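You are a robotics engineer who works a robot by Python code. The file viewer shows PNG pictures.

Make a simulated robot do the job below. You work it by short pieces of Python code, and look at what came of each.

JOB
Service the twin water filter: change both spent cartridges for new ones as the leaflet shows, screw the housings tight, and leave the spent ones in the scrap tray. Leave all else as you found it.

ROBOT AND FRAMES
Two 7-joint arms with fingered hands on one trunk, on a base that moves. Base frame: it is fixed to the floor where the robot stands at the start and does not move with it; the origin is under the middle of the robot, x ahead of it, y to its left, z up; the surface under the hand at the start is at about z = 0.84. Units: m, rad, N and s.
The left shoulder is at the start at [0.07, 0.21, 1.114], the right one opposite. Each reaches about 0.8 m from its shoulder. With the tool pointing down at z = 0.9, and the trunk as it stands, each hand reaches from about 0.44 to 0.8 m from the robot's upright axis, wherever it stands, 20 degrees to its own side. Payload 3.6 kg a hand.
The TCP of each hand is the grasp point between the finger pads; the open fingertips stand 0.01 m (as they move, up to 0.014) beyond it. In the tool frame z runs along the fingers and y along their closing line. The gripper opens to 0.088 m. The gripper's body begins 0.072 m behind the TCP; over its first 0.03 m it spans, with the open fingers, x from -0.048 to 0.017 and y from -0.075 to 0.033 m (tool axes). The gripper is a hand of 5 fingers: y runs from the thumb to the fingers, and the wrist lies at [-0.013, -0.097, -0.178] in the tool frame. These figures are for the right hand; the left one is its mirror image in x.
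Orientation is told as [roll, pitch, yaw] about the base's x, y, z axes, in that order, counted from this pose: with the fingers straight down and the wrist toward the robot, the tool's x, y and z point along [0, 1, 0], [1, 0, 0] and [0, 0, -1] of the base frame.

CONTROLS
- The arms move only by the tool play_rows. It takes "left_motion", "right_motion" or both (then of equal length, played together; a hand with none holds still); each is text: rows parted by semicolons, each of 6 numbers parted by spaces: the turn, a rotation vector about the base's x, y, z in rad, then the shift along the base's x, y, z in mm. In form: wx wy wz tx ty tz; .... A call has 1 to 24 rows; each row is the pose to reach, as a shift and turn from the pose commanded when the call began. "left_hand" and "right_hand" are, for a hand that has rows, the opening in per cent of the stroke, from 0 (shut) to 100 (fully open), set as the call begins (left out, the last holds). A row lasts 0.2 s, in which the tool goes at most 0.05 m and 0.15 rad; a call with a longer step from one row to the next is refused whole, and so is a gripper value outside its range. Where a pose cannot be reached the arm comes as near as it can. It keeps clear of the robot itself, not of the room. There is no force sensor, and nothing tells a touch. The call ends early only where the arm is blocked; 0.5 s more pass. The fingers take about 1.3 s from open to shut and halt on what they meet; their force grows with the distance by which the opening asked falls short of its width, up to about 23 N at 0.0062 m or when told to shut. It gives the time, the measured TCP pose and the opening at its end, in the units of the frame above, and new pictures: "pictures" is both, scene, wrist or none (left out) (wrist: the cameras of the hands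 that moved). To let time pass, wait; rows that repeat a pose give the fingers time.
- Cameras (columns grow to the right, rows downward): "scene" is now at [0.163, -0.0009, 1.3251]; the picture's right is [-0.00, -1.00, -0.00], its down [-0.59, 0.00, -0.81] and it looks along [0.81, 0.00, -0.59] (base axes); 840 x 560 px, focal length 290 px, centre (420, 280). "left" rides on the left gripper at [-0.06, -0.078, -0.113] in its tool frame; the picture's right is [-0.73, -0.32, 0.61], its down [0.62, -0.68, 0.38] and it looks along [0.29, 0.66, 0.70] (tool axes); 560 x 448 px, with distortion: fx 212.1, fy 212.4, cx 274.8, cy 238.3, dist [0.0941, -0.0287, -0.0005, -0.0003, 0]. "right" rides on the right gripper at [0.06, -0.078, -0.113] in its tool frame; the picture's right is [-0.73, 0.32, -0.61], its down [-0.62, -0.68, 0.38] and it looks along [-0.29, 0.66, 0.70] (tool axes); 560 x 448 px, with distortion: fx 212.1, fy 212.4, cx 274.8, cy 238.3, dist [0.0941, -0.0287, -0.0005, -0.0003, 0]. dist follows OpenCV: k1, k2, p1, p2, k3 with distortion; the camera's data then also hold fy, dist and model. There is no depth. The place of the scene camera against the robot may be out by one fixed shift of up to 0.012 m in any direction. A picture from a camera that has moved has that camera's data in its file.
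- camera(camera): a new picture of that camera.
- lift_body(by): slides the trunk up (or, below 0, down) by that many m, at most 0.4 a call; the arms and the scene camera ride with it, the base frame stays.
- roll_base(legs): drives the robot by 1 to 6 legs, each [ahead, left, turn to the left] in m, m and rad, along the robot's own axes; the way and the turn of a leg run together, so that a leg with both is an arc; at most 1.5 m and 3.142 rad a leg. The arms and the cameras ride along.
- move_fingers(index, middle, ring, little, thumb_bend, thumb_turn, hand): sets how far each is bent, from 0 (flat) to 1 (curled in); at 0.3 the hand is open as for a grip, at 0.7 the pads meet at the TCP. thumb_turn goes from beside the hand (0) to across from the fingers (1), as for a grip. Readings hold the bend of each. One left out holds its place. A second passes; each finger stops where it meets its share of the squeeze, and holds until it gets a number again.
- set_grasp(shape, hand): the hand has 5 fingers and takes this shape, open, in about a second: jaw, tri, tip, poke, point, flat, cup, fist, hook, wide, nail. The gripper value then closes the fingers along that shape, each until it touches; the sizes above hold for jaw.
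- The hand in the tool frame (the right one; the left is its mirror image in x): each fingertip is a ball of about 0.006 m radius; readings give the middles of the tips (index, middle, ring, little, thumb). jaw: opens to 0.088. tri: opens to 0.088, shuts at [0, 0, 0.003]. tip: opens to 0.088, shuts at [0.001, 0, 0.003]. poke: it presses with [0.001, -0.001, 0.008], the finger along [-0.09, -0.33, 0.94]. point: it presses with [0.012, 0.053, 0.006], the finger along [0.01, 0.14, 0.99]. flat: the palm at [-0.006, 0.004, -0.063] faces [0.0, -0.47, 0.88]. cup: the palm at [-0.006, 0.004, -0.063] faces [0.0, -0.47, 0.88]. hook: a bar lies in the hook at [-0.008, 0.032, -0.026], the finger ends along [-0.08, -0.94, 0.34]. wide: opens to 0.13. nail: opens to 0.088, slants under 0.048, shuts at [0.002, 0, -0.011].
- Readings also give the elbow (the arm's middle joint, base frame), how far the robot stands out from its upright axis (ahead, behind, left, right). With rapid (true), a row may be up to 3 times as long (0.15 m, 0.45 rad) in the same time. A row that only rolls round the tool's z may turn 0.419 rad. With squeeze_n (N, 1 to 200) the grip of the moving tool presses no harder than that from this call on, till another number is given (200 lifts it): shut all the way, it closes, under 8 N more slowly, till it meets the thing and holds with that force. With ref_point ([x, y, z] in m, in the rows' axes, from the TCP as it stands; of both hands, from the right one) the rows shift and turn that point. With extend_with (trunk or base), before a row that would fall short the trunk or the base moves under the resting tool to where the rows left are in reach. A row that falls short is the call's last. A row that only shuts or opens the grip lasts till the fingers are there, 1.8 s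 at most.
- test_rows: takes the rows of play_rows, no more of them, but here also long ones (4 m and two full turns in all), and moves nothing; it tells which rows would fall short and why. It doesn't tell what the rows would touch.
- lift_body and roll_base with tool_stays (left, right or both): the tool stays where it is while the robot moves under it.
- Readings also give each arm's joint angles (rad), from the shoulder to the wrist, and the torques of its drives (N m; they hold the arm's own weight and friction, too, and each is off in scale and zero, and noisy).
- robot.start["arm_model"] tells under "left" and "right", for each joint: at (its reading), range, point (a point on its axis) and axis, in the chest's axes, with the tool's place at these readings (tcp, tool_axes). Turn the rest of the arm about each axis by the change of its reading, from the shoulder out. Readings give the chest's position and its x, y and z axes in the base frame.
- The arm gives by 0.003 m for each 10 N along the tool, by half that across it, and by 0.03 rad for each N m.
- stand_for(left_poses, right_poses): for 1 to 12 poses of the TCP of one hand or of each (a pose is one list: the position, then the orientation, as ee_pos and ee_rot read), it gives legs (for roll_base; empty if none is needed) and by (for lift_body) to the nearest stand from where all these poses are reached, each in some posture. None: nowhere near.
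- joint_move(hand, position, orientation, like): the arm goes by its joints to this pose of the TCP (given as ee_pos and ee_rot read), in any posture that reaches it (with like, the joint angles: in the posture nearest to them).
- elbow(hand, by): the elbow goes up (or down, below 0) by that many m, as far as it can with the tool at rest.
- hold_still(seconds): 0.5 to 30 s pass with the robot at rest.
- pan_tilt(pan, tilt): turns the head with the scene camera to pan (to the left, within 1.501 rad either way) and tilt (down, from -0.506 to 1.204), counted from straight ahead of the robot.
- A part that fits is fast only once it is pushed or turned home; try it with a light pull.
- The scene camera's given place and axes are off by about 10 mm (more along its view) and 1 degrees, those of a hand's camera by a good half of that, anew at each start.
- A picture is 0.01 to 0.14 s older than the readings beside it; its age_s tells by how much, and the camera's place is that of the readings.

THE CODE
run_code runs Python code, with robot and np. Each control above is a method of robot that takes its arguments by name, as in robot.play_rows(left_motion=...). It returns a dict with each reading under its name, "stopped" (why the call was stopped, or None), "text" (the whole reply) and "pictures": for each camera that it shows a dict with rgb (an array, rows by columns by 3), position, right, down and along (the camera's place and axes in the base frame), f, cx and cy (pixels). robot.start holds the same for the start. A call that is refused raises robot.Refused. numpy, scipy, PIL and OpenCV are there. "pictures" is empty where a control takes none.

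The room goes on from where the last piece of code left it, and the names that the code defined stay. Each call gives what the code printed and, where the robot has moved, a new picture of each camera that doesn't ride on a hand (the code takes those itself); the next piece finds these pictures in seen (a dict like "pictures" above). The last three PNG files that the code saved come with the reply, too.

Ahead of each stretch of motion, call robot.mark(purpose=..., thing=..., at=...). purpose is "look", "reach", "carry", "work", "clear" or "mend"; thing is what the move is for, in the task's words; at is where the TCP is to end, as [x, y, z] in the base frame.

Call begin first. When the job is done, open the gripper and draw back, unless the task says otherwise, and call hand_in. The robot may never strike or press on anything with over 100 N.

Request:
begin()

```text
The code runs in /workdir/runs/start0.
time: 0.0
left_ee_pos: [0.5621, 0.0847, 1.0506]
left_ee_rot: [-0.001, 0.001, 0.003]
left_grip_width: 0.0877
left_shape: jaw
left_bend: [0.3, 0.3, 0.3, 0.3, 0.3, 0.97]
left_fingertips: [[-0.0052, 0.0493, 0.0021], [0.0093, 0.0498, 0.0032], [0.0234, 0.0501, -0.0001], [0.0359, 0.048, -0.0159], [-0.0001, -0.0502, 0.0011]]
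left_joint angles: [1.885, 0.585, -1.607, 1.768, 1.251, -1.412, 1.215]
left_joint torques: [11.45, 0.86, 6.74, -1.51, -0.16, 0.09, -0.03]
left_elbow: [0.3288, 0.3528, 1.1955]
right_ee_pos: [0.4879, -0.2885, 1.1481]
right_ee_rot: [-0.001, 0.002, -0.001]
right_grip_width: 0.0877
right_shape: jaw
right_bend: [0.3, 0.3, 0.3, 0.3, 0.3, 0.97]
right_fingertips: [[0.0051, 0.0487, 0.002], [-0.0098, 0.0496, 0.0028], [-0.0239, 0.0498, -0.0001], [-0.0358, 0.0479, -0.0159], [0.0002, -0.0503, 0.0016]]
right_joint angles: [-0.187, 2.241, 0.51, 1.909, 1.883, -1.04, 0.684]
right_joint torques: [7.73, 6.18, 4.03, -2.73, -0.2, 0.31, -0.05]
right_elbow: [0.1319, -0.4412, 1.3071]
trunk travel left (down, up): [-0.65, 0.29]
robot x, y, heading: [0.0024, 0.0008, 0.004]
stands out: [0.626, 0.267, 0.417, 0.522]
chest position: [0.0034, -0.001, 1.1145]
chest axes: [[1.0, 0.0, -0.0026], [0.0, 1.0, 0.0006], [0.0026, -0.0006, 1.0]]
head pan, tilt: [0.0, 0.625]
at 0 s; pictures: scene
```

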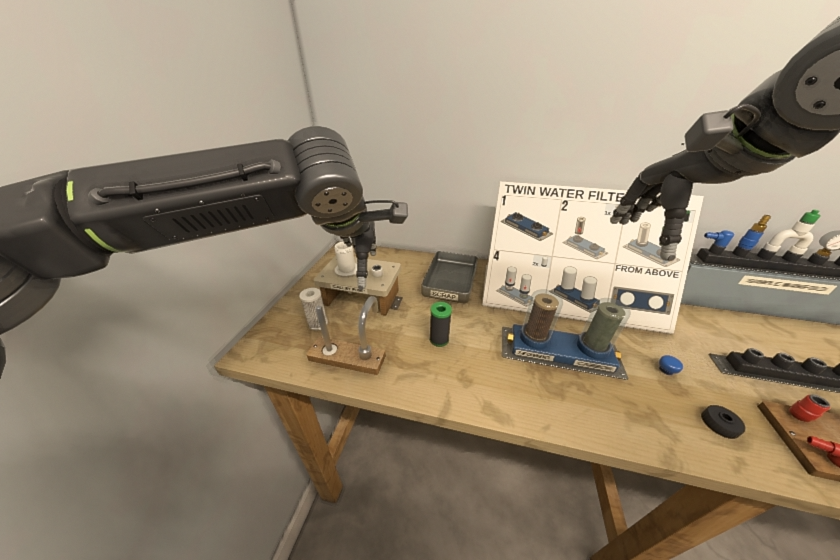

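```python
from PIL import Image
import cv2, json
print(robot.start.keys())
p=robot.start['pictures']['scene']
print({k:v for k,v in p.items() if k!='rgb'})
def save(rgb,name,box=None,s=1):
    im=Image.fromarray(np.asarray(rgb).astype('uint8'))
    if box: im=im.crop(box)
    if s!=1: im=im.resize((int(im.width*s),int(im.height*s)),Image.LANCZOS)
    im.save(name)
save(p['rgb'],'a.png',(470,165,730,395),5)
L=robot.camera(camera='left'); R=robot.camera(camera='right')
save(L['pictures']['left']['rgb'],'l.png',s=2); save(R['pictures']['right']['rgb'],'r.png',s=2)
print({k:v for k,v in R['pictures']['right'].items() if k!='rgb'})
print(robot.start['arm_model'])
```

```text
dict_keys(['stopped', 'text', 'time', 'left_ee_pos', 'left_ee_rot', 'left_grip_width', 'left_shape', 'left_bend', 'left_fingertips', 'left_joint angles', 'left_joint torques', 'left_elbow', 'right_ee_pos', 'right_ee_rot', 'right_grip_width', 'right_shape', 'right_bend', 'right_fingertips', 'right_joint angles', 'right_joint torques', 'right_elbow', 'trunk travel left (down, up)', 'robot x, y, heading', 'stands out', 'chest position', 'chest axes', 'head pan, tilt', 'pictures', 'arm_model'])
{'position': array([ 1.6300e-01, -9.0000e-04,  1.3251e+00]), 'right': array([-1.e-04, -1.e+00, -6.e-04]), 'down': array([-5.876e-01,  6.000e-04, -8.092e-01]), 'along': array([ 8.092e-01,  3.000e-04, -5.876e-01]), 'f': 290.3, 'cx': 420.0, 'cy': 280.0, 'age_s': 0.035}
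{'position': array([ 0.4109, -0.2299,  1.2608]), 'right': array([ 0.3237, -0.7267,  0.6058]), 'down': array([-0.681 , -0.6235, -0.3841]), 'along': array([ 0.6569, -0.2883, -0.6967]), 'f': 212.1, 'cx': 274.8, 'cy': 238.3, 'fy': 212.4, 'dist': array([ 0.0941, -0.0287, -0.0005, -0.0003,  0.    ]), 'model': 'radial', 'age_s': 0.03}
{'left': {'at': [1.88461, 0.58451, -1.60815, 1.76802, 1.2514, -1.41284, 1.2151], 'range': [[-1.15192, 2.96706], [-0.40143, 2.56563], [-2.56563, 2.56563], [0.03491, 2.51327], [-2.86234, 2.86234], [-1.41372, 1.41372], [-3.00197, 3.00197]], 'point': [[0.0671, 0.1431, 0.0002], [0.0671, 0.211, 0.0002], [0.14, 0.2618, 0.024], [0.3258, 0.356, 0.0837], [0.386, 0.2808, 0.0996], [0.4592, 0.0976, 0.1161], [0.4925, 0.0976, 0.0723]], 'axis': [[0.0, -1.0, 0.0006], [-0.3112, 0.0006, 0.9504], [-0.7926, -0.5519, -0.2592], [0.2914, 0.0305, -0.9561], [-0.3698, 0.9254, -0.0832], [-0.7461, -0.3492, -0.5669], [-0.6049, -0.0001, 0.7963]], 'slides': [False, False, False, False, False, False, False], 'tcp': [0.5568, 0.085, -0.0614], 'tool_axes': [[-0.0009, 1.0, -0.0005], [1.0, 0.0009, 0.0039], [0.0039, -0.0005, -1.0]]}, 'right': {'at': [-0.18623, 2.2403, 0.50929, 1.90939, 1.88269, -1.04022, 0.68452], 'range': [[-1.15192, 2.96706], [-0.40143, 2.56563], [-2.56563, 2.56563], [0.03491, 2.51327], [-2.86234, 2.86234], [-1.41372, 1.41372], [-3.00197, 3.00197]], 'point': [[0.0671, -0.1417, 0.0004], [0.0671, -0.2096, 0.0005], [0.0775, -0.2817, 0.0567], [0.1289, -0.4412, 0.1941], [0.219, -0.4089, 0.2131], [0.385, -0.3008, 0.2133], [0.4182, -0.3008, 0.1695]], 'axis': [[0.0, -1.0, 0.0006], [-0.9832, 0.0001, 0.1826], [0.1133, -0.7837, 0.6107], [-0.3543, 0.5424, 0.7618], [0.8379, 0.5458, 0.0011], [0.5039, -0.7743, 0.3829], [0.6049, 0.0, -0.7963]], 'slides': [False, False, False, False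, False, False, False], 'tcp': [0.4825, -0.2883, 0.0358], 'tool_axes': [[-0.0006, 1.0, -0.0005], [1.0, 0.0006, 0.0039], [0.0039, -0.0005, -1.0]]}}
at 0 s; pictures: a.png, l.png, r.png
```

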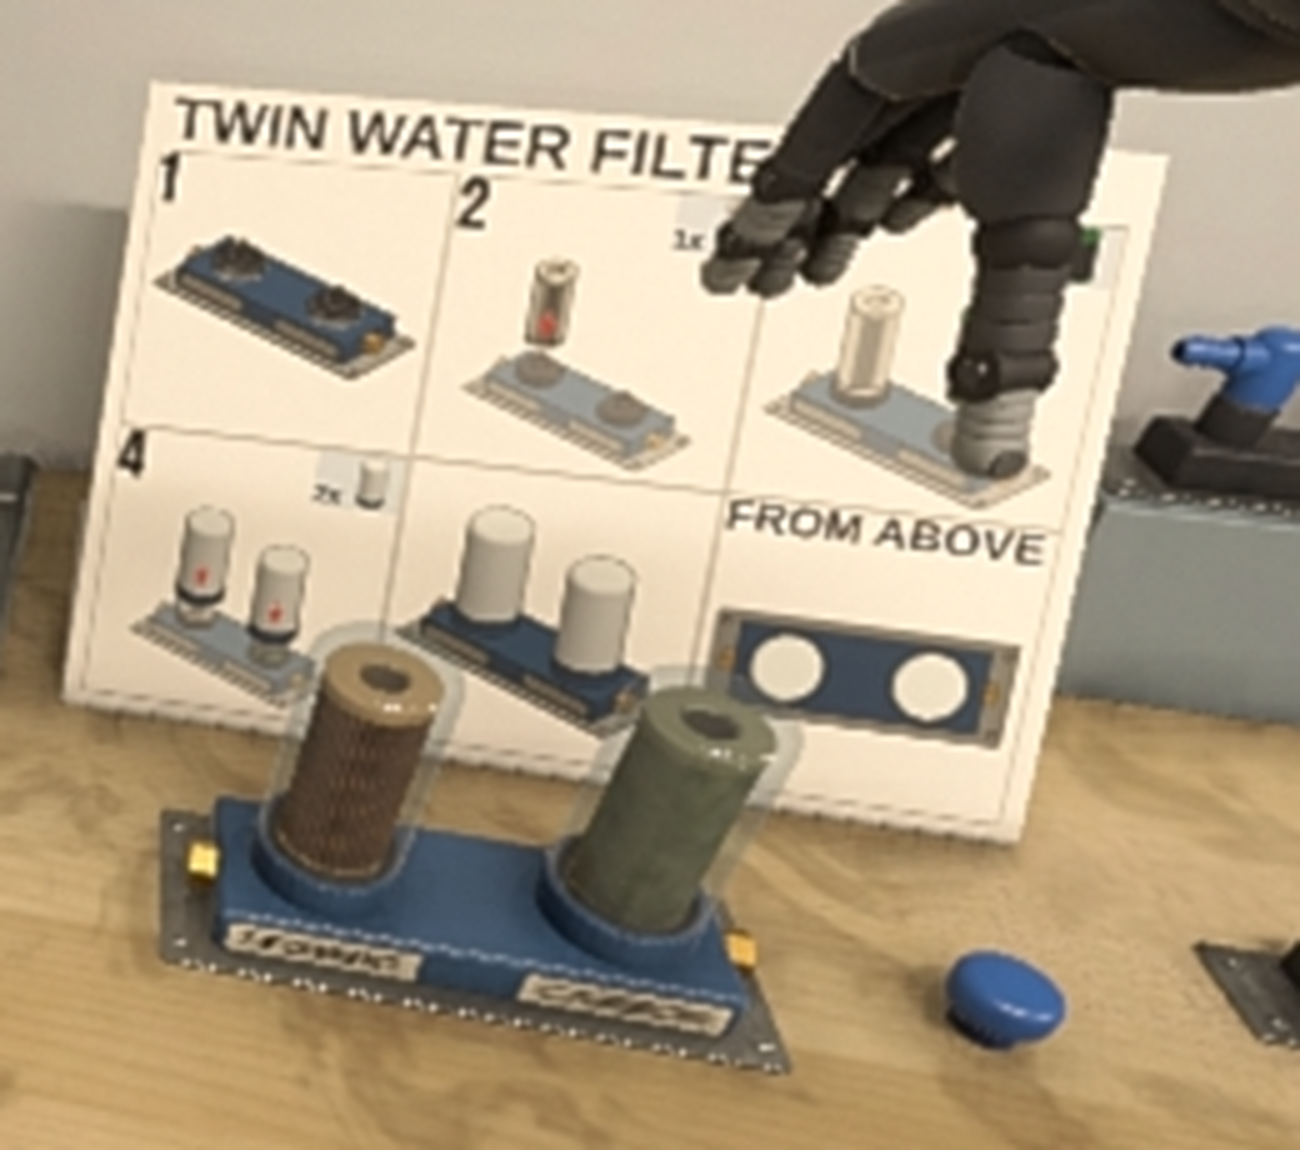

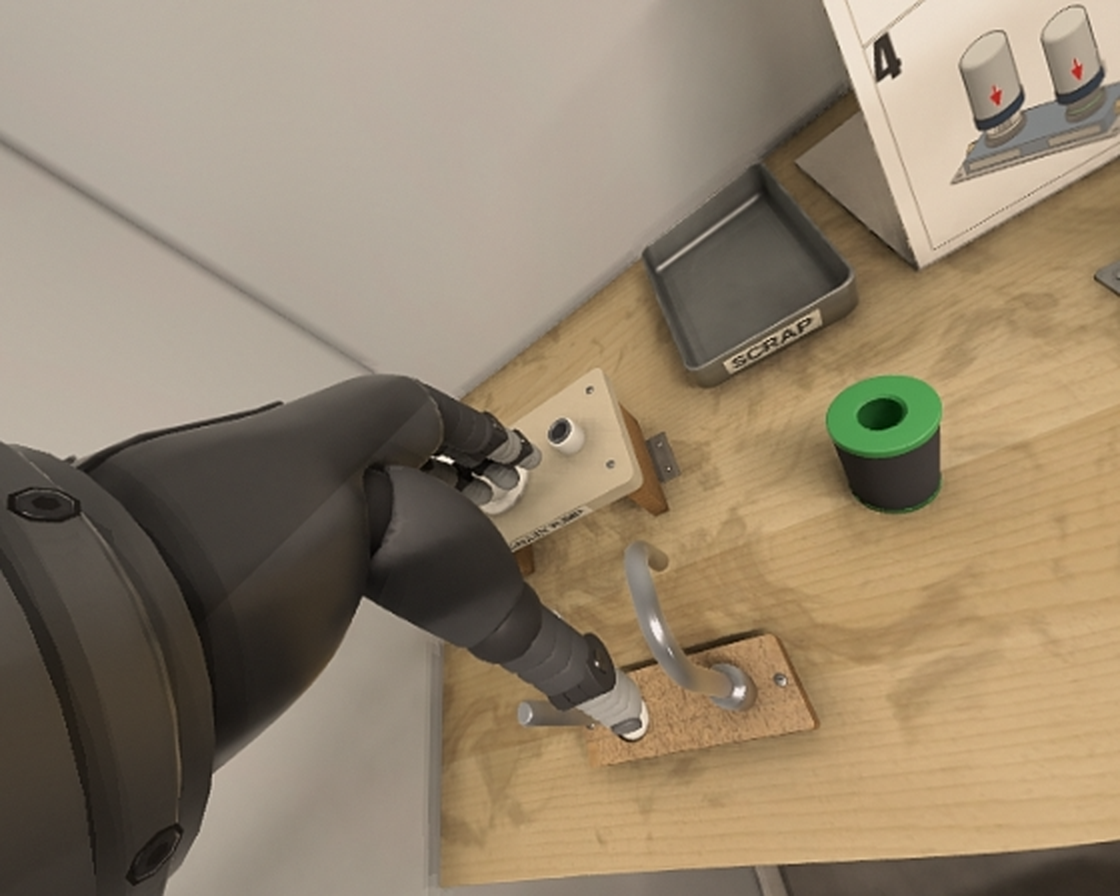

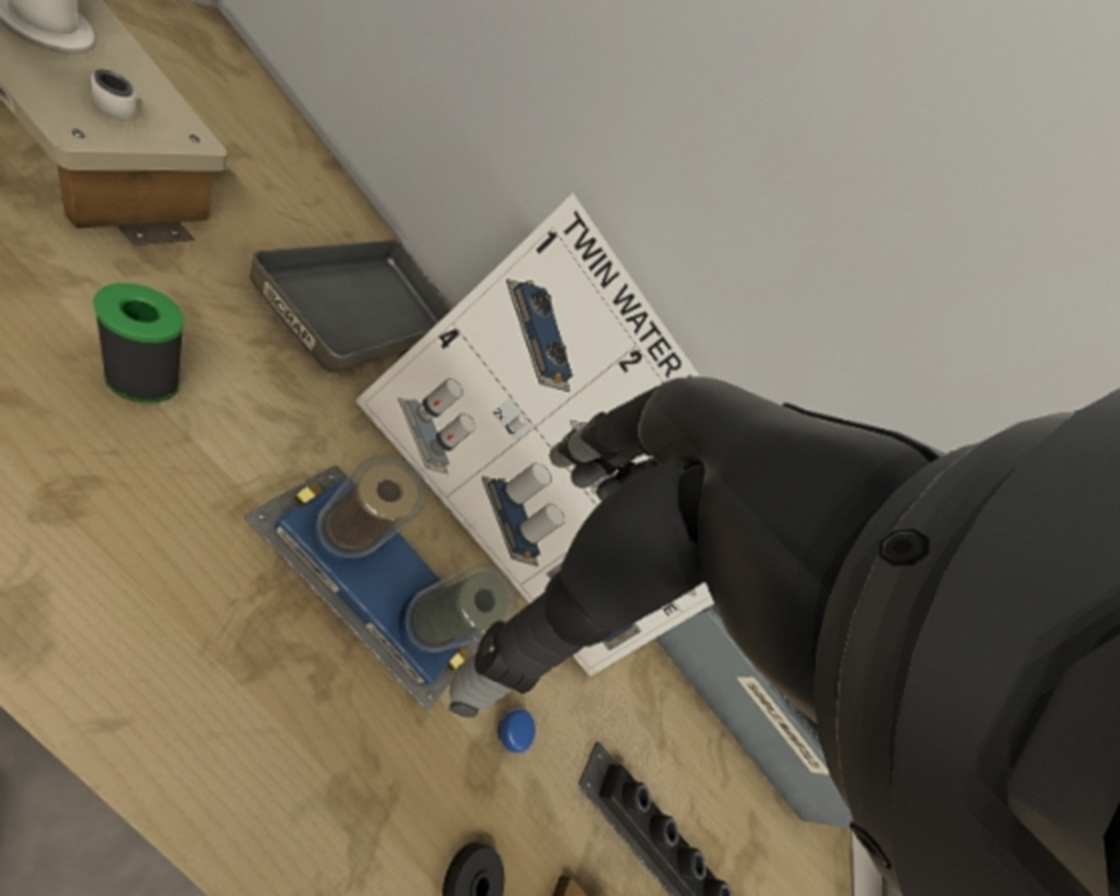

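```python
save(p['rgb'],'a.png',(280,220,500,390),6)
save(p['rgb'],'b.png',(620,190,840,490),4)
```

```text
at 0 s; pictures: a.png, b.png
```

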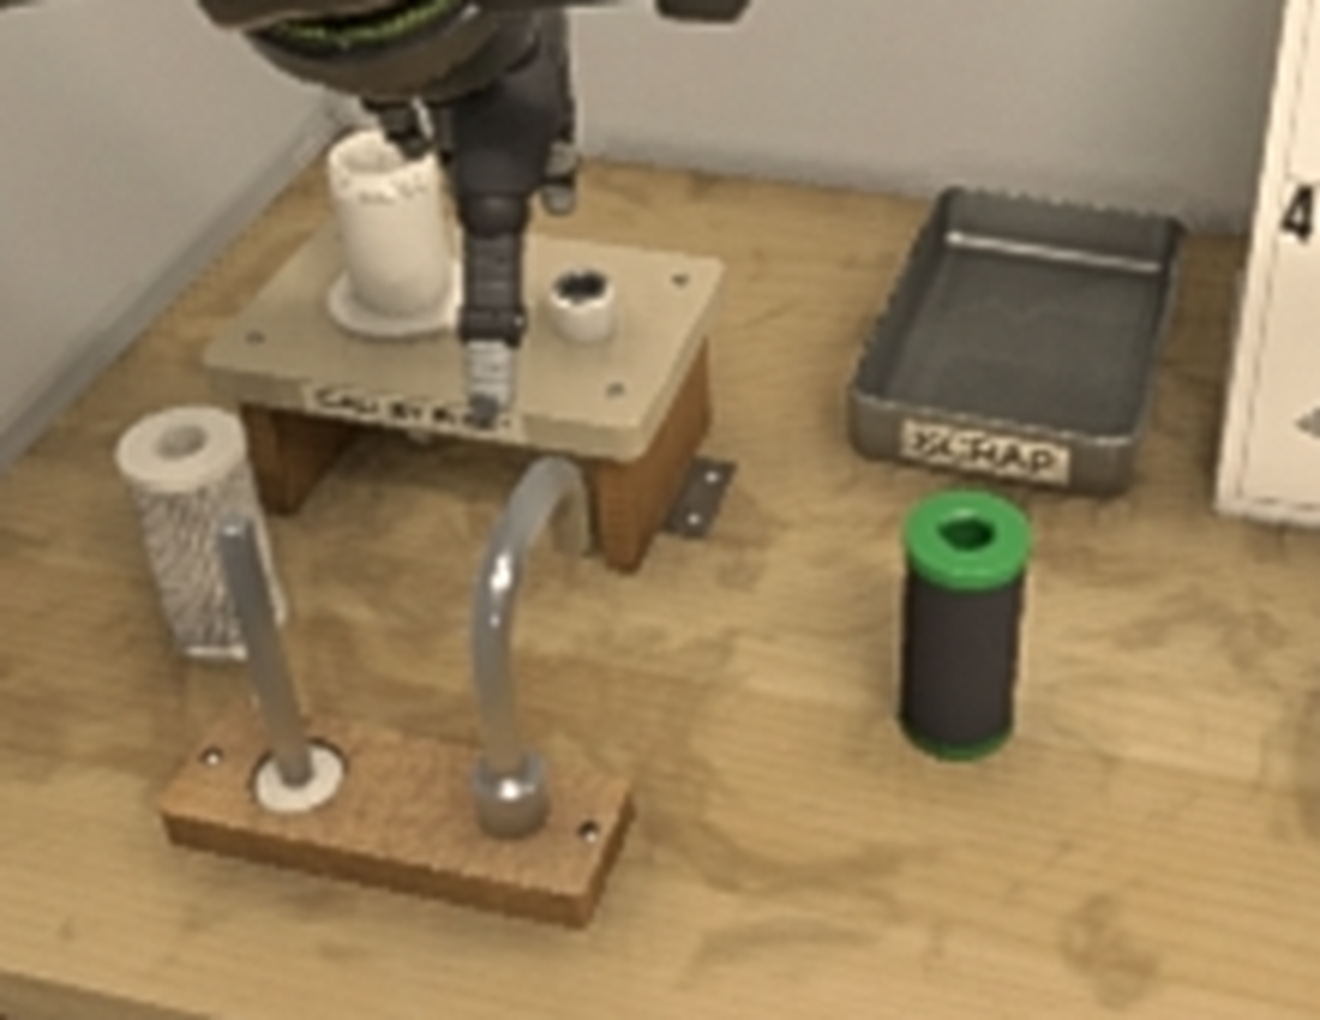

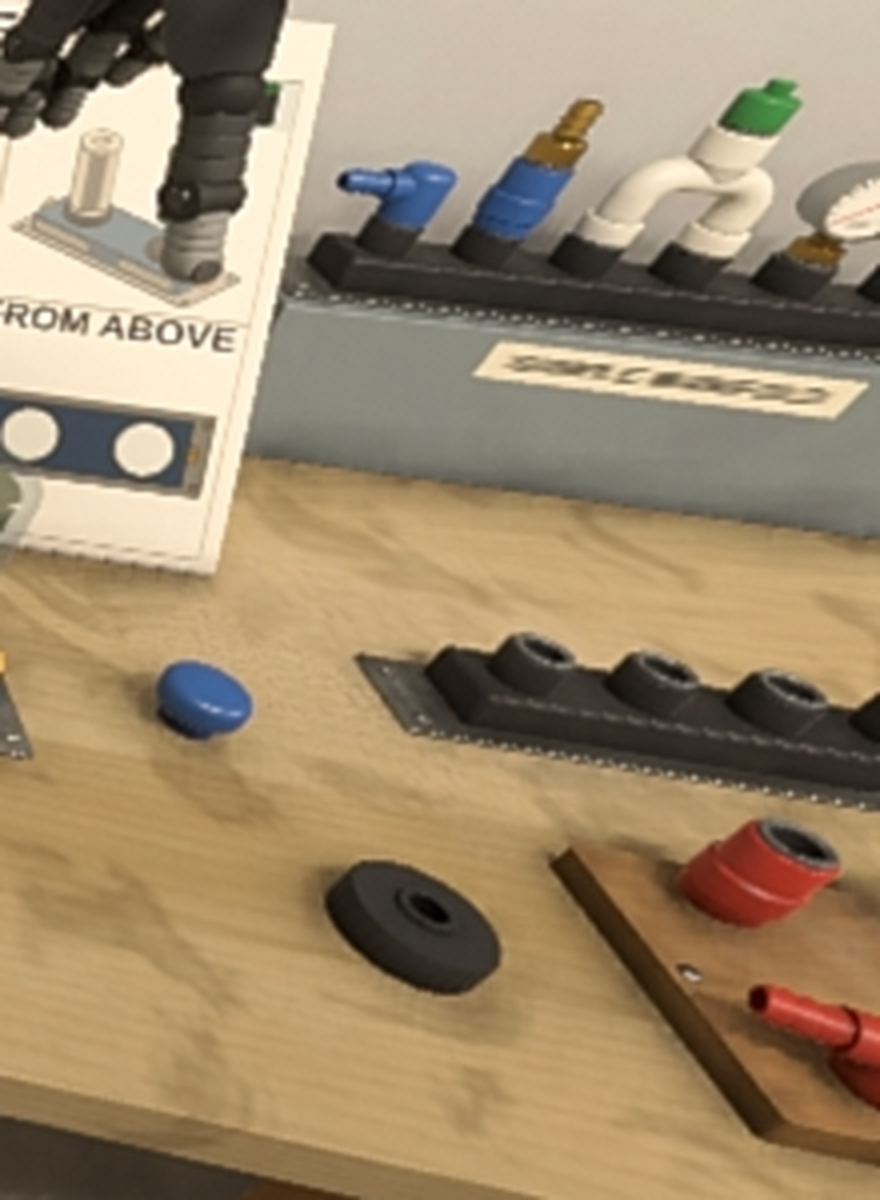

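```python
def ray(p,u,v):
    if 'dist' in p and p.get('dist') is not None:
        K=np.array([[p['f'],0,p['cx']],[0,p.get('fy',p['f']),p['cy']],[0,0,1.]])
        xy=cv2.undistortPoints(np.array([[[u,v]]],float),K,np.array(p['dist'],float))[0,0]
    else: xy=[(u-p['cx'])/p['f'],(v-p['cy'])/p['f']]
    d=np.array(p['along'])+xy[0]*np.array(p['right'])+xy[1]*np.array(p['down'])
    return np.array(p['position']),d/np.linalg.norm(d)
def onz(p,u,v,z):
    o,d=ray(p,u,v); return o+d*(z-o[2])/d[2]
def proj(p,X):
    X=np.atleast_2d(np.array(X,float))-np.array(p['position'])
    c=np.stack([X@p['right'],X@p['down'],X@p['along']],1)
    x=c[:,0]/c[:,2];y=c[:,1]/c[:,2]
    if 'dist' in p and p.get('dist') is not None:
        k1,k2,p1,p2,k3=p['dist'];r2=x*x+y*y;f=1+k1*r2+k2*r2*r2+k3*r2**3
        x,y=x*f+2*p1*x*y+p2*(r2+2*x*x),y*f+p1*(r2+2*y*y)+2*p2*x*y
    return np.stack([p['cx']+p['f']*x,p['cy']+p.get('fy',p['f'])*y],1)
def tri(obs):
    A=np.zeros((3,3));b=np.zeros(3);rs=[]
    for p,u,v in obs:
        o,d=ray(p,u,v);M=np.eye(3)-np.outer(d,d);A+=M;b+=M@o;rs.append((o,M))
    X=np.linalg.solve(A,b)
    return X.round(4),[round(float(np.linalg.norm(M@(X-o))),4) for o,M in rs]
S0=p;L0=L['pictures']['left'];R0=R['pictures']['right']
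print('green top',tri([(S0,280+967/6,220+533/6),(L0,883/2,411/2),(R0,139/2,310/2)]))
print('green top LR',tri([(L0,883/2,411/2),(R0,139/2,310/2)]))
print('sed top',tri([(S0,470+385/5,165+680/5),(R0,389/2,490/2)]))
print('carb top',tri([(S0,470+708/5,165+724/5),(R0,484/2,600/2)]))
print('blue',tri([(S0,470+1005/5,165+990/5),(R0,518/2,731/2)]))
print('leaflet BL',tri([(S0,470+65/5,165+698/5),(R0,357/2,402/2),(L0,919/2,267/2)]))
print('leaflet TL',tri([(S0,470+152/5,165+84/5),(R0,574/2,194/2)]))
print('leaflet BR',tri([(S0,470+1020/5,165+840/5),(R0,590/2,674/2)]))
print('plate FL',tri([(S0,470+162/5,165+960/5),(R0,246/2,517/2)]))
print('plate FR',tri([(S0,470+790/5,165+1072/5),(R0,428/2,708/2)]))
print('plate BL',tri([(S0,470+162/5,165+812/5),(R0,336/2,466/2)]))
print('lever top',tri([(S0,280+235/6,220+526/6),(L0,526/2,713/2)]))
print('pump small',tri([(S0,280+582/6,220+285/6),(L0,561/2,431/2),(R0,115/2,82/2)]))
print('white top',onz(S0,280+182/6,220+441/6,0.92), onz(S0,280+230/6,220+630/6,0.84))
for n,(u,v) in dict(trayFL=(852,400),trayFR=(1135,445),trayBR=(1182,220),trayBL=(945,190)).items(): print(n,onz(S0,280+u/6,220+v/6,0.865))
for n,(u,v) in dict(tabFL=(215,368),tabF=(600,450),tabF2=(838,510),tabBL=(345,240)).items(): print(n,onz(S0,u,v,0.84))
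```

```text
green top (array([ 0.5941, -0.0474,  0.9347]), [0.0068, 0.003, 0.0047])
green top LR (array([ 0.5941, -0.0497,  0.9292]), [0.0006, 0.0006])
sed top (array([ 0.5707, -0.238 ,  0.9774]), [0.0044, 0.0044])
carb top (array([ 0.5384, -0.336 ,  0.9867]), [0.0033, 0.0033])
blue (array([ 0.5019, -0.4586,  0.8917]), [0.0006, 0.0006])
leaflet BL (array([ 0.7047, -0.1602,  0.8486]), [0.0072, 0.006, 0.002])
leaflet TL (array([ 0.8757, -0.1987,  1.0951]), [0.0077, 0.0077])
leaflet BR (array([ 0.586 , -0.5279,  0.8816]), [0.0, 0.0])
plate FL (array([ 0.5472, -0.1714,  0.8486]), [0.004, 0.004])
plate FR (array([ 0.4883, -0.3848,  0.8618]), [0.0005, 0.0005])
plate BL (array([ 0.6301, -0.191 ,  0.8484]), [0.0049, 0.0049])
lever top (array([0.5521, 0.1746, 0.9763]), [0.0065, 0.0065])
pump small (array([0.7344, 0.0966, 0.9373]), [0.0091, 0.0067, 0.0029])
white top [0.66980095 0.24416642 0.92      ] [0.65172336 0.2376979  0.84      ]
trayFL [ 0.7669454  -0.00589096  0.865     ]
trayFR [ 0.73557197 -0.12490272  0.865     ]
trayBR [ 0.91687678 -0.17351931  0.865     ]
trayBL [ 0.94682084 -0.05520932  0.865     ]
tabFL [0.53078401 0.41087906 0.84      ]
tabF [ 0.37545218 -0.2838704   0.84      ]
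tabF2 [ 0.29852328 -0.56866654  0.84      ]
tabBL [1.0703106  0.26264362 0.84      ]
at 0 s; pictures: none, as the robot has not moved
```

```python
from scipy.spatial.transform import Rotation as Rot
from scipy.optimize import least_squares
RB=np.array([[0,1,0],[1,0,0],[0,0,-1.]]).T
def Rof(rpy): return Rot.from_euler('xyz',rpy).as_matrix()@RB
def rpyof(R): return Rot.from_matrix(R@RB.T).as_euler('xyz')
st=robot.start
def fmt(rows): return '; '.join(' '.join('%.5f'%x for x in r[:3])+' '+' '.join('%.2f'%x for x in r[3:]) for r in rows)
def rel(p0,R0,poses): return [np.r_[Rot.from_matrix(R@R0.T).as_rotvec(),(np.array(q)-p0)*1000] for q,R in poses]
D=np.pi/180
def test(hand,poses,s=None):
    s=s or st
    rows=rel(np.array(s[hand+'_ee_pos']),Rof(s[hand+'_ee_rot']),poses)
    r=robot.test_rows(**{hand+'_motion':fmt(rows)})
    return r['text']
for nm,c in dict(sed=(0.575,-0.24),carb=(0.545,-0.35)).items():
    print(nm,'+',test('right',[((*c,0.96),Rof([0,0,a*D])) for a in range(0,181,15)]))
    print(nm,'-',test('right',[((*c,0.96),Rof([0,0,-a*D])) for a in range(0,121,15)]))
print(robot.stand_for(right_poses=[[0.80,-0.08,0.92,0,0,0]]) ['text'])
```

```text
sed + right hand would fall short: row 9, 10, 11, 12, 13 (row 9: joint 1, 2, 5, 6 at its end (1 is at the shoulder); short by 0.003 m and 0.279 rad; no clear posture reaches the last pose from here; it does with the base 0.2 m ahead and 0.0 to the left and the trunk moved by 0.15; it does with the tool turned by [0.0, -0.524, 0.0] rad about the base axes; with extend_with the robot looks for a place from which the rows are in reach)
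right fingertips at the last pose, as now bent (base frame): [[0.525, -0.246, 0.958], [0.524, -0.232, 0.957], [0.524, -0.218, 0.96], [0.526, -0.205, 0.976], [0.624, -0.24, 0.958]]
sed - right hand would fall short: row 5, 6, 7, 8, 9 (row 5: joint 2, 6 at its end (1 is at the shoulder); short by 0.001 m and 0.07 rad; the last pose is in reach with the trunk moved by 0.15 m; with extend_with the robot looks for a place from which the rows are in reach)
right fingertips at the last pose, as now bent (base frame): [[0.554, -0.285, 0.958], [0.542, -0.279, 0.957], [0.53, -0.272, 0.96], [0.519, -0.264, 0.976], [0.599, -0.197, 0.958]]
carb + right hand would fall short: row 8, 9, 10, 11, 12, 13 (row 8: joint 5, 6 at its end (1 is at the shoulder); short by 0.002 m and 0.14 rad; no clear posture reaches the last pose from here; it does with the base 0.1 m ahead and 0.0 to the left and the trunk moved by 0.15; it does with the tool turned by [0.0, -0.524, 0.0] rad about the base axes; with extend_with the robot looks for a place from which the rows are in reach)
right fingertips at the last pose, as now bent (base frame): [[0.495, -0.356, 0.958], [0.494, -0.342, 0.957], [0.494, -0.328, 0.96], [0.496, -0.315, 0.976], [0.594, -0.35, 0.958]]
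carb - right hand would fall short: row 7, 8, 9 (row 7: joint 2, 6 at its end (1 is at the shoulder); short by 0.001 m and 0.052 rad; another posture of the arm reaches the last pose; with extend_with the robot looks for a place from which the rows are in reach)
right fingertips at the last pose, as now bent (base frame): [[0.524, -0.395, 0.958], [0.512, -0.389, 0.957], [0.5, -0.382, 0.96], [0.489, -0.374, 0.976], [0.569, -0.307, 0.958]]
legs: [[0.15, 0.075, 0.0]]
by: 0.0
at 0 s; pictures: scene
```

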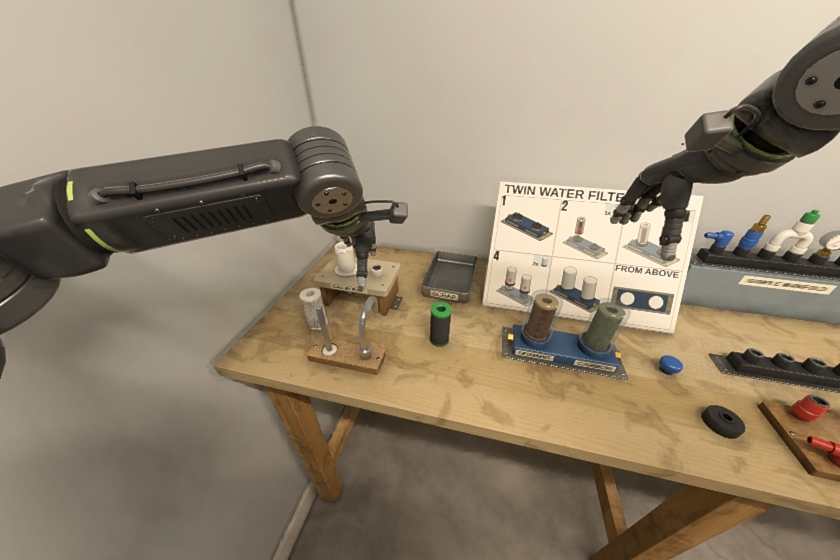

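```python
AM=robot.start['arm_model']
def fk(hand,q,full=False):
    m=AM[hand];R=np.eye(3);t=np.zeros(3);pts=[]
    for i in range(7):
        a=np.array(m['axis'][i]);a/=np.linalg.norm(a);P=np.array(m['point'][i])
        pts.append(R@P+t)
        Ri=Rot.from_rotvec(a*(q[i]-m['at'][i])).as_matrix()
        t=R@(P-Ri@P)+t;R=R@Ri
    out=R@np.array(m['tcp'])+t,R@np.array(m['tool_axes']).T
    return out+(pts,) if full else out
def ik(hand,pos,R,q0,base=(0,0,0,0)):
    bx,by,bh,dz=base
    Rb=Rot.from_euler('z',bh).as_matrix()
    pc=Rb.T@(np.array(pos)-np.array([bx+0.003,by,1.1145+dz]));Rc=Rb.T@R
    rg=np.array(AM[hand]['range']);lo=rg[:,0]+0.03;hi=rg[:,1]-0.03
    q0=np.clip(q0,lo+1e-3,hi-1e-3)
    def f(q):
        a,b=fk(hand,q);return np.r_[(a-pc)*10,Rot.from_matrix(b@Rc.T).as_rotvec()*2,(q-q0)*0.01]
    r=least_squares(f,q0,bounds=(lo,hi),max_nfev=30)
    return r.x,np.linalg.norm(r.fun[:6])
qR=np.array(st['right_joint angles']);qL=np.array(st['left_joint angles'])
def yawrange(hand,c,base,q0):
    out=[]
    for sg in (-1,1):
        q=q0;last=None
        for a in range(0,200,10):
            q,e=ik(hand,c,Rof([0,0,sg*a*D]),q,base)
            if e>0.02: break
            last=sg*a
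        out.append(last)
    return out
import time;t0=time.time()
for base in [(0,0,0,0),(0,0,0,.1),(0,0,0,.15),(0,0,0,.2),(.1,0,0,.1),(.1,0,0,.15),(.1,-.05,0,.15),(.08,-.04,-.25,.12),(.12,0,-.25,.12)]:
    print(base,[yawrange('right',c,base,qR) for c in [(0.575,-0.24,.96),(0.545,-0.35,.96)]],
      'tray',[round(ik('right',(0.80,-0.08,0.93),Rof([0,pt*D,10*D]),qR,base)[1],3) for pt in (0,-30)],
      'Lsed',[round(ik('left',(0.575,-0.24,0.95),Rof([0,0,a*D]),qL,base)[1],3) for a in (-30,-60)],
      'Lwhite',[round(ik('left',(0.66,0.24,0.91),Rof([0,0,a*D]),qL,base)[1],3) for a in (0,-30)],
      'Rwhite',[round(ik('right',(0.66,0.24,0.91),Rof([0,0,a*D]),qR,base)[1],3) for a in (30,45)])
print(time.time()-t0)
```

```text
(0, 0, 0, 0) [[-50, 90], [-80, 90]] tray [np.float64(1.602), np.float64(1.386)] Lsed [np.float64(0.021), np.float64(0.01)] Lwhite [np.float64(0.0), np.float64(0.0)] Rwhite [np.float64(2.877), np.float64(2.847)]
(0, 0, 0, 0.1) [[-30, 50], [-80, 60]] tray [np.float64(1.987), np.float64(1.875)] Lsed [np.float64(0.056), np.float64(0.05)] Lwhite [np.float64(0.0), np.float64(0.0)] Rwhite [np.float64(3.25), np.float64(3.224)]
(0, 0, 0, 0.15) [[None, None], [-60, 60]] tray [np.float64(2.237), np.float64(2.171)] Lsed [np.float64(0.111), np.float64(0.113)] Lwhite [np.float64(0.0), np.float64(0.0)] Rwhite [np.float64(3.481), np.float64(3.458)]
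(0, 0, 0, 0.2) [[None, None], [None, None]] tray [np.float64(2.518), np.float64(2.482)] Lsed [np.float64(0.197), np.float64(0.209)] Lwhite [np.float64(0.0), np.float64(0.0)] Rwhite [np.float64(3.739), np.float64(3.745)]
(0.1, 0, 0, 0.1) [[-60, 130], [-120, 140]] tray [np.float64(1.322), np.float64(1.28)] Lsed [np.float64(0.0), np.float64(0.0)] Lwhite [np.float64(0.0), np.float64(0.001)] Rwhite [np.float64(2.901), np.float64(2.86)]
(0.1, 0, 0, 0.15) [[-30, 100], [-110, 120]] tray [np.float64(1.595), np.float64(1.586)] Lsed [np.float64(0.0), np.float64(0.0)] Lwhite [np.float64(0.0), np.float64(0.001)] Rwhite [np.float64(3.14), np.float64(3.103)]
(0.1, -0.05, 0, 0.15) [[-10, 90], [-80, 120]] tray [np.float64(1.854), np.float64(1.847)] Lsed [np.float64(0.0), np.float64(0.0)] Lwhite [np.float64(0.0), np.float64(0.0)] Rwhite [np.float64(3.533), np.float64(3.496)]
(0.08, -0.04, -0.25, 0.12) [[None, None], [-20, 50]] tray [np.float64(2.746), np.float64(2.664)] Lsed [np.float64(0.0), np.float64(0.0)] Lwhite [np.float64(0.0), np.float64(0.0)] Rwhite [np.float64(4.241), np.float64(4.216)]
(0.12, 0, -0.25, 0.12) [[None, None], [-60, 90]] tray [np.float64(2.273), np.float64(2.198)] Lsed [np.float64(0.0), np.float64(0.0)] Lwhite [np.float64(0.0), np.float64(0.0)] Rwhite [np.float64(3.776), np.float64(3.747)]
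9.248693704605103
at 0 s; pictures: none, as the robot has not moved
```

```python
rng=np.random.default_rng(0)
def sols(hand,pos,R,base,n=25):
    rg=np.array(AM[hand]['range']);out=[]
    for i in range(n):
        q,e=ik(hand,pos,R,rng.uniform(rg[:,0],rg[:,1]),base)
        if e<0.02: out.append(q)
    return out
for q in sols('right',(0.575,-0.24,.96),Rof([0,0,0.3]),(0,0,0,0),40):
    print(q.round(2),'elbow',fk('right',q,True)[2][3].round(2),yawrange('right',(0.575,-0.24,.96),(0,0,0,0),q))
```

```text
[ 2.31 -0.37  2.54  1.78 -1.44 -0.82 -1.67] elbow [ 0.3  -0.11  0.18] [None, None]
[ 2.31 -0.37  2.54  1.78 -1.43 -0.82 -1.67] elbow [ 0.3  -0.11  0.18] [None, None]
[-0.98  2.23  0.84  1.78 -1.63  0.7  -2.54] elbow [ 0.25 -0.44  0.1 ] [-50, 30]
[ 1.25  0.98 -1.07  1.78 -1.98  1.24 -2.69] elbow [ 0.25 -0.45 -0.05] [-80, 30]
[ 1.76  1.02 -1.75  1.78 -1.8   0.96 -2.59] elbow [ 0.25 -0.46  0.03] [-80, 30]
[ 2.1   0.94 -2.21  1.78 -1.66  0.75 -2.55] elbow [ 0.25 -0.44  0.09] [-80, 30]
[ 1.04  0.88 -0.78  1.78  1.06 -1.38  0.38] elbow [ 0.26 -0.43 -0.09] [-80, 100]
[ 1.19  0.96 -0.99  1.78  1.14 -1.28  0.43] elbow [ 0.26 -0.45 -0.06] [-80, 100]
[ 2.31 -0.37  2.54  1.78  1.71  0.82  1.47] elbow [ 0.3  -0.11  0.18] [None, None]
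[ 2.3  -0.37  2.53  1.78  1.71  0.83  1.47] elbow [ 0.3  -0.11  0.18] [None, None]
[ 2.3  -0.37  2.53  1.78  1.71  0.83  1.47] elbow [ 0.3  -0.11  0.18] [None, None]
[ 1.04  0.88 -0.78  1.78  1.06 -1.38  0.38] elbow [ 0.26 -0.43 -0.09] [-80, 100]
[ 2.3  -0.37  2.53  1.78 -1.43 -0.83 -1.67] elbow [ 0.3  -0.11  0.18] [None, None]
[-0.99  2.23  0.86  1.78  1.51 -0.71  0.6 ] elbow [ 0.25 -0.44  0.1 ] [-50, 90]
[ 2.2   0.88 -2.37  1.78 -1.6   0.66 -2.54] elbow [ 0.25 -0.43  0.11] [-80, 30]
[ 2.31 -0.37  2.54  1.78  1.71  0.82  1.47] elbow [ 0.3  -0.11  0.18] [None, None]
[-1.12  2.17  1.04  1.78  1.44 -0.81  0.59] elbow [ 0.25 -0.45  0.07] [-50, 90]
[-0.8   2.37  0.55  1.78  1.67 -0.51  0.59] elbow [ 0.25 -0.41  0.14] [-50, 90]
[ 2.31 -0.37  2.54  1.78 -1.44 -0.82 -1.67] elbow [ 0.3  -0.11  0.18] [None, None]
[ 2.3  -0.37  2.53  1.78  1.71  0.83  1.47] elbow [ 0.3  -0.11  0.18] [None, None]
[ 2.31 -0.37  2.54  1.78  1.71  0.82  1.47] elbow [ 0.3  -0.11  0.18] [None, None]
[ 1.67  1.03 -1.63  1.78  1.32 -1.01  0.54] elbow [ 0.25 -0.46  0.02] [-80, 100]
[ 2.31 -0.37  2.54  1.78  1.71  0.82  1.47] elbow [ 0.3  -0.11  0.18] [None, None]
[ 1.55  1.03 -1.47  1.78  1.27 -1.08  0.51] elbow [ 0.25 -0.46 -0.  ] [-80, 100]
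[-0.71  2.53  0.34  1.78 -1.25  0.34 -2.64] elbow [ 0.25 -0.38  0.18] [-50, 30]
[ 2.31 -0.37  2.54  1.78  1.71  0.82  1.47] elbow [ 0.3  -0.11  0.18] [None, None]
at 0 s; pictures: none, as the robot has not moved
```

```python
qN=np.array([1.55,1.03,-1.47,1.78,1.27,-1.08,0.51])
for base in [(0,0,0,0),(.06,0,0,0),(.06,0,0,.06),(.1,0,0,0),(.1,0,0,.05),(.1,0,0,.1),(.1,-.05,0,.05),(.12,0,0,.08),(.1,0,-.15,.05),(.1,0,.15,.05)]:
    print(base,[yawrange('right',c,base,qN) for c in [(0.575,-0.24,.96),(0.545,-0.35,.96),(0.575,-0.24,1.07),(0.545,-0.35,1.07),(0.594,-0.048,0.91),(0.80,-0.08,0.93)]],
      'L',[yawrange('left',c,base,qL) for c in [(0.575,-0.24,.95),(0.575,-0.24,1.0),(0.66,0.24,0.91)]])
```

```text
(0, 0, 0, 0) [[-80, 100], [-70, 90], [-60, 80], [-50, 70], [-70, 110], [None, None]] L [[None, None], [None, None], [-80, 80]]
(0.06, 0, 0, 0) [[-70, 110], [-50, 100], [-60, 100], [-40, 80], [-80, 130], [-30, 30]] L [[None, None], [None, None], [-100, 80]]
(0.06, 0, 0, 0.06) [[-80, 120], [-60, 110], [-70, 110], [-40, 90], [-80, 140], [-20, 30]] L [[None, None], [None, None], [-100, 90]]
(0.1, 0, 0, 0) [[-70, 120], [-30, 100], [-60, 100], [-20, 80], [-90, 150], [-50, 60]] L [[None, None], [None, None], [-110, 80]]
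(0.1, 0, 0, 0.05) [[-80, 130], [-40, 110], [-60, 110], [-20, 90], [-90, 150], [-50, 60]] L [[None, None], [None, None], [-110, 90]]
(0.1, 0, 0, 0.1) [[-90, 140], [-50, 120], [-70, 120], [-30, 100], [-90, 160], [-50, 60]] L [[None, None], [None, None], [-120, 100]]
(0.1, -0.05, 0, 0.05) [[-90, 140], [-50, 130], [-70, 120], [-30, 100], [-80, 150], [-40, 60]] L [[-130, 10], [-130, 10], [-110, 90]]
(0.12, 0, 0, 0.08) [[-80, 150], [-40, 120], [-60, 120], [-90, 90], [-100, 170], [-60, 70]] L [[None, None], [None, None], [-120, 100]]
(0.1, 0, -0.15, 0.05) [[-100, 130], [-80, 110], [-80, 110], [-60, 90], [-80, 140], [-30, 40]] L [[-130, 10], [-130, 10], [-120, 80]]
(0.1, 0, 0.15, 0.05) [[-30, 130], [-140, 140], [-20, 110], [-90, 100], [-90, 170], [-60, 80]] L [[None, None], [None, None], [-100, 90]]
at 0 s; pictures: none, as the robot has not moved
```

```python
PIC={'S0':S0,'L0':L0,'R0':R0}
def show(r,keys=('time','stopped','left_ee_pos','left_ee_rot','right_ee_pos','right_ee_rot','left_grip_width','right_grip_width')):
    print({k:r.get(k) for k in keys})
robot.mark(purpose='reach',thing='twin water filter',at=[0.54,-0.37,1.148])
st=robot.roll_base(legs=[[0.10,-0.01,-0.16]])
print(st['text'])
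PIC['S1']=st['pictures']['scene']
PIC['L1']=robot.camera(camera='left')['pictures']['left'];PIC['R1']=robot.camera(camera='right')['pictures']['right']
save(PIC['L1']['rgb'],'l.png',s=2);save(PIC['R1']['rgb'],'r.png',s=2)
```

```text
time: 1.9
left_ee_pos: [0.6659, -0.0255, 1.0512]
left_ee_rot: [0.0, 0.003, -0.163]
left_grip_width: 0.0877
left_shape: jaw
left_bend: [0.3, 0.3, 0.3, 0.3, 0.3, 0.97]
left_fingertips: [[-0.0052, 0.0493, 0.0021], [0.0093, 0.0498, 0.0032], [0.0234, 0.0501, -0.0001], [0.0359, 0.048, -0.0159], [-0.0001, -0.0502, 0.0011]]
left_joint angles: [1.885, 0.585, -1.607, 1.768, 1.251, -1.414, 1.215]
left_joint torques: [10.9, 0.07, 6.55, -1.56, -0.23, 0.18, -0.09]
left_elbow: [0.4788, 0.2802, 1.198]
right_ee_pos: [0.5338, -0.3818, 1.1475]
right_ee_rot: [0.0, 0.002, -0.16]
right_grip_width: 0.0877
right_shape: jaw
right_bend: [0.3, 0.3, 0.3, 0.3, 0.3, 0.97]
right_fingertips: [[0.0051, 0.0487, 0.002], [-0.0098, 0.0496, 0.0028], [-0.0239, 0.0498, -0.0001], [-0.0358, 0.0479, -0.0159], [0.0002, -0.0503, 0.0016]]
right_joint angles: [-0.185, 2.239, 0.51, 1.909, 1.883, -1.042, 0.684]
right_joint torques: [7.22, 6.5, 4.18, -2.75, -0.15, 0.36, -0.06]
right_elbow: [0.1593, -0.4777, 1.3078]
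trunk travel left (down, up): [-0.65, 0.29]
robot x, y, heading: [0.0985, -0.0182, -0.165]
stands out: [0.626, 0.267, 0.417, 0.522]
chest position: [0.1001, -0.0193, 1.114]
chest axes: [[0.9871, -0.1601, -0.0019], [0.1601, 0.9871, 0.0005], [0.0018, -0.0008, 1.0]]
head pan, tilt: [0.0, 0.625]
at 2 s; pictures: scene, l.png, r.png
```

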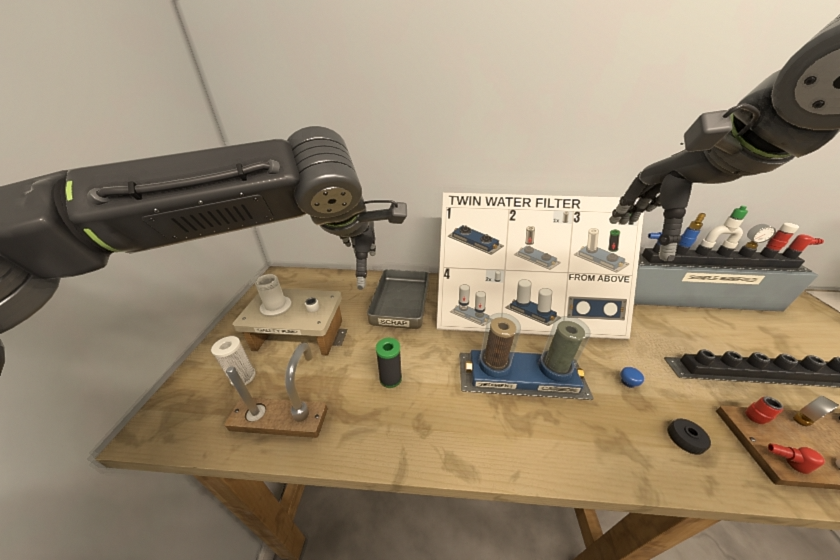

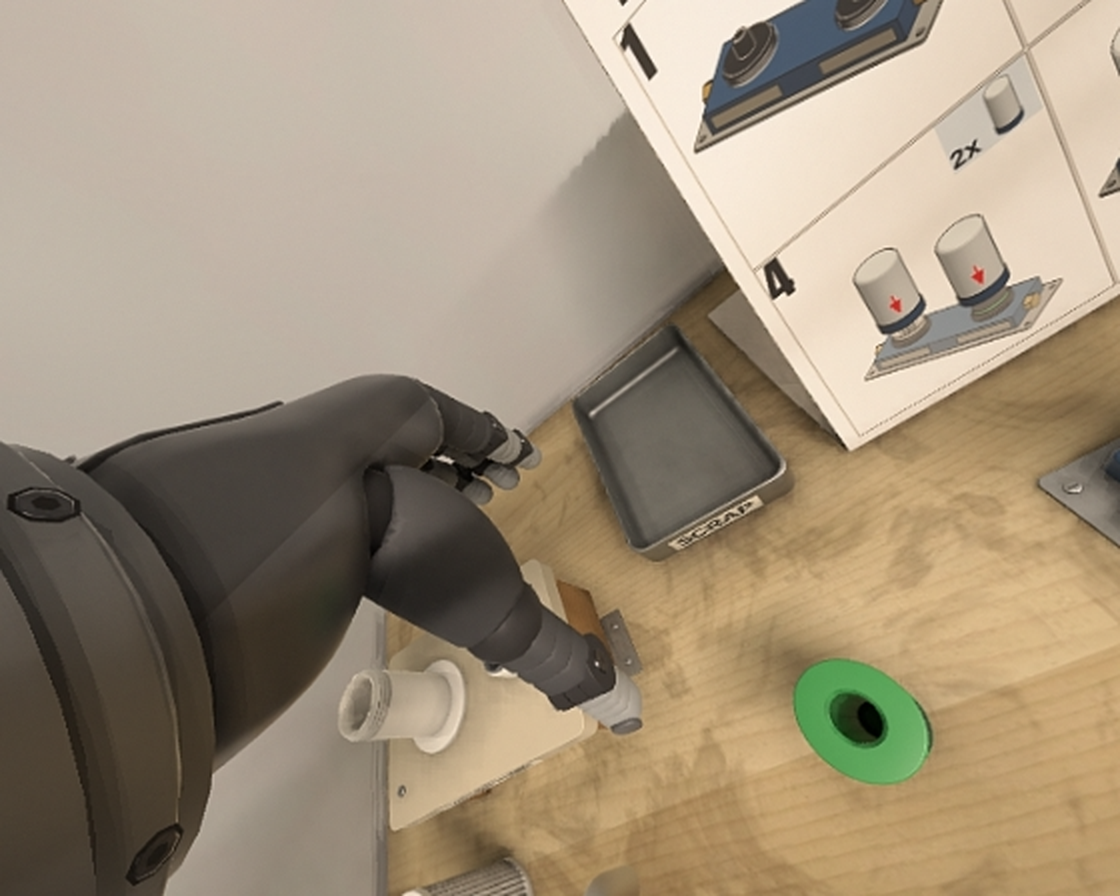

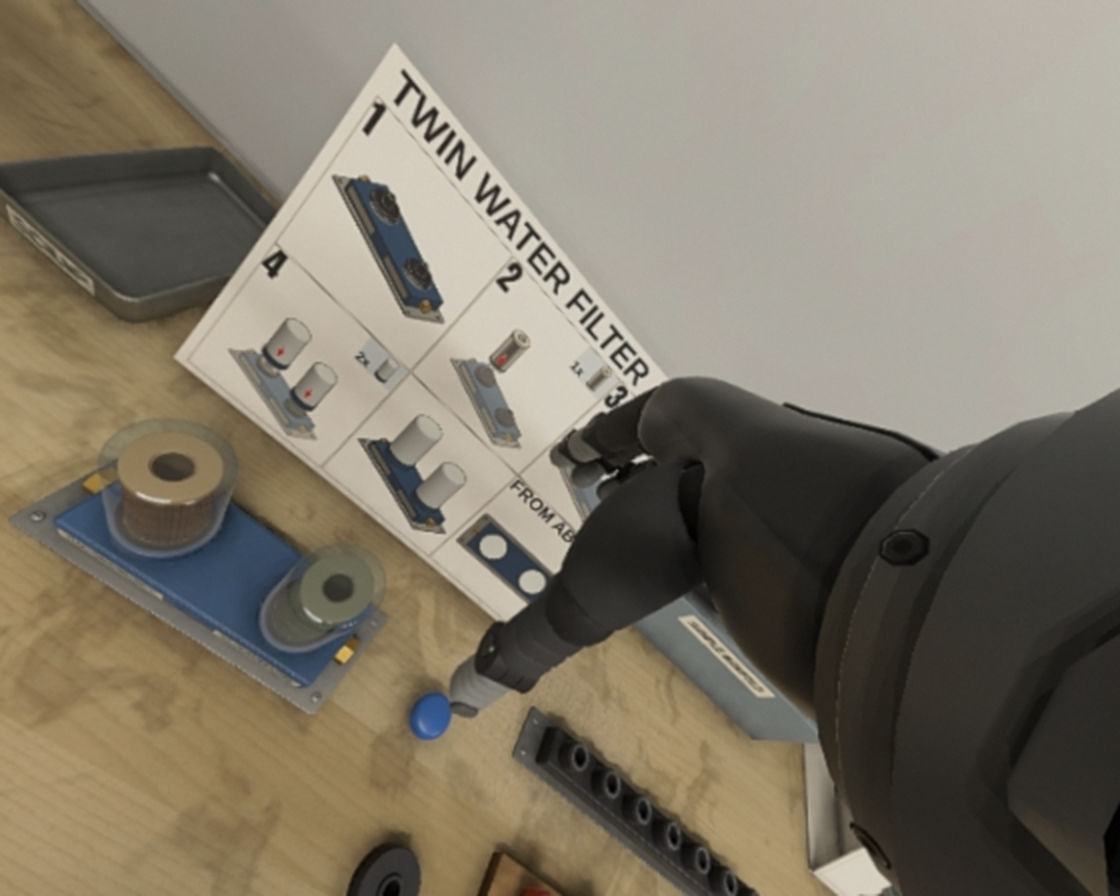

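```python
S1=PIC['S1']
save(S1['rgb'],'a.png',(430,185,650,410),6)
save(S1['rgb'],'b.png',(195,255,435,445),6)
save(PIC['R1']['rgb'],'c.png',(0,160,240,380),6)
```

```text
at 2 s; pictures: a.png, b.png, c.png
```

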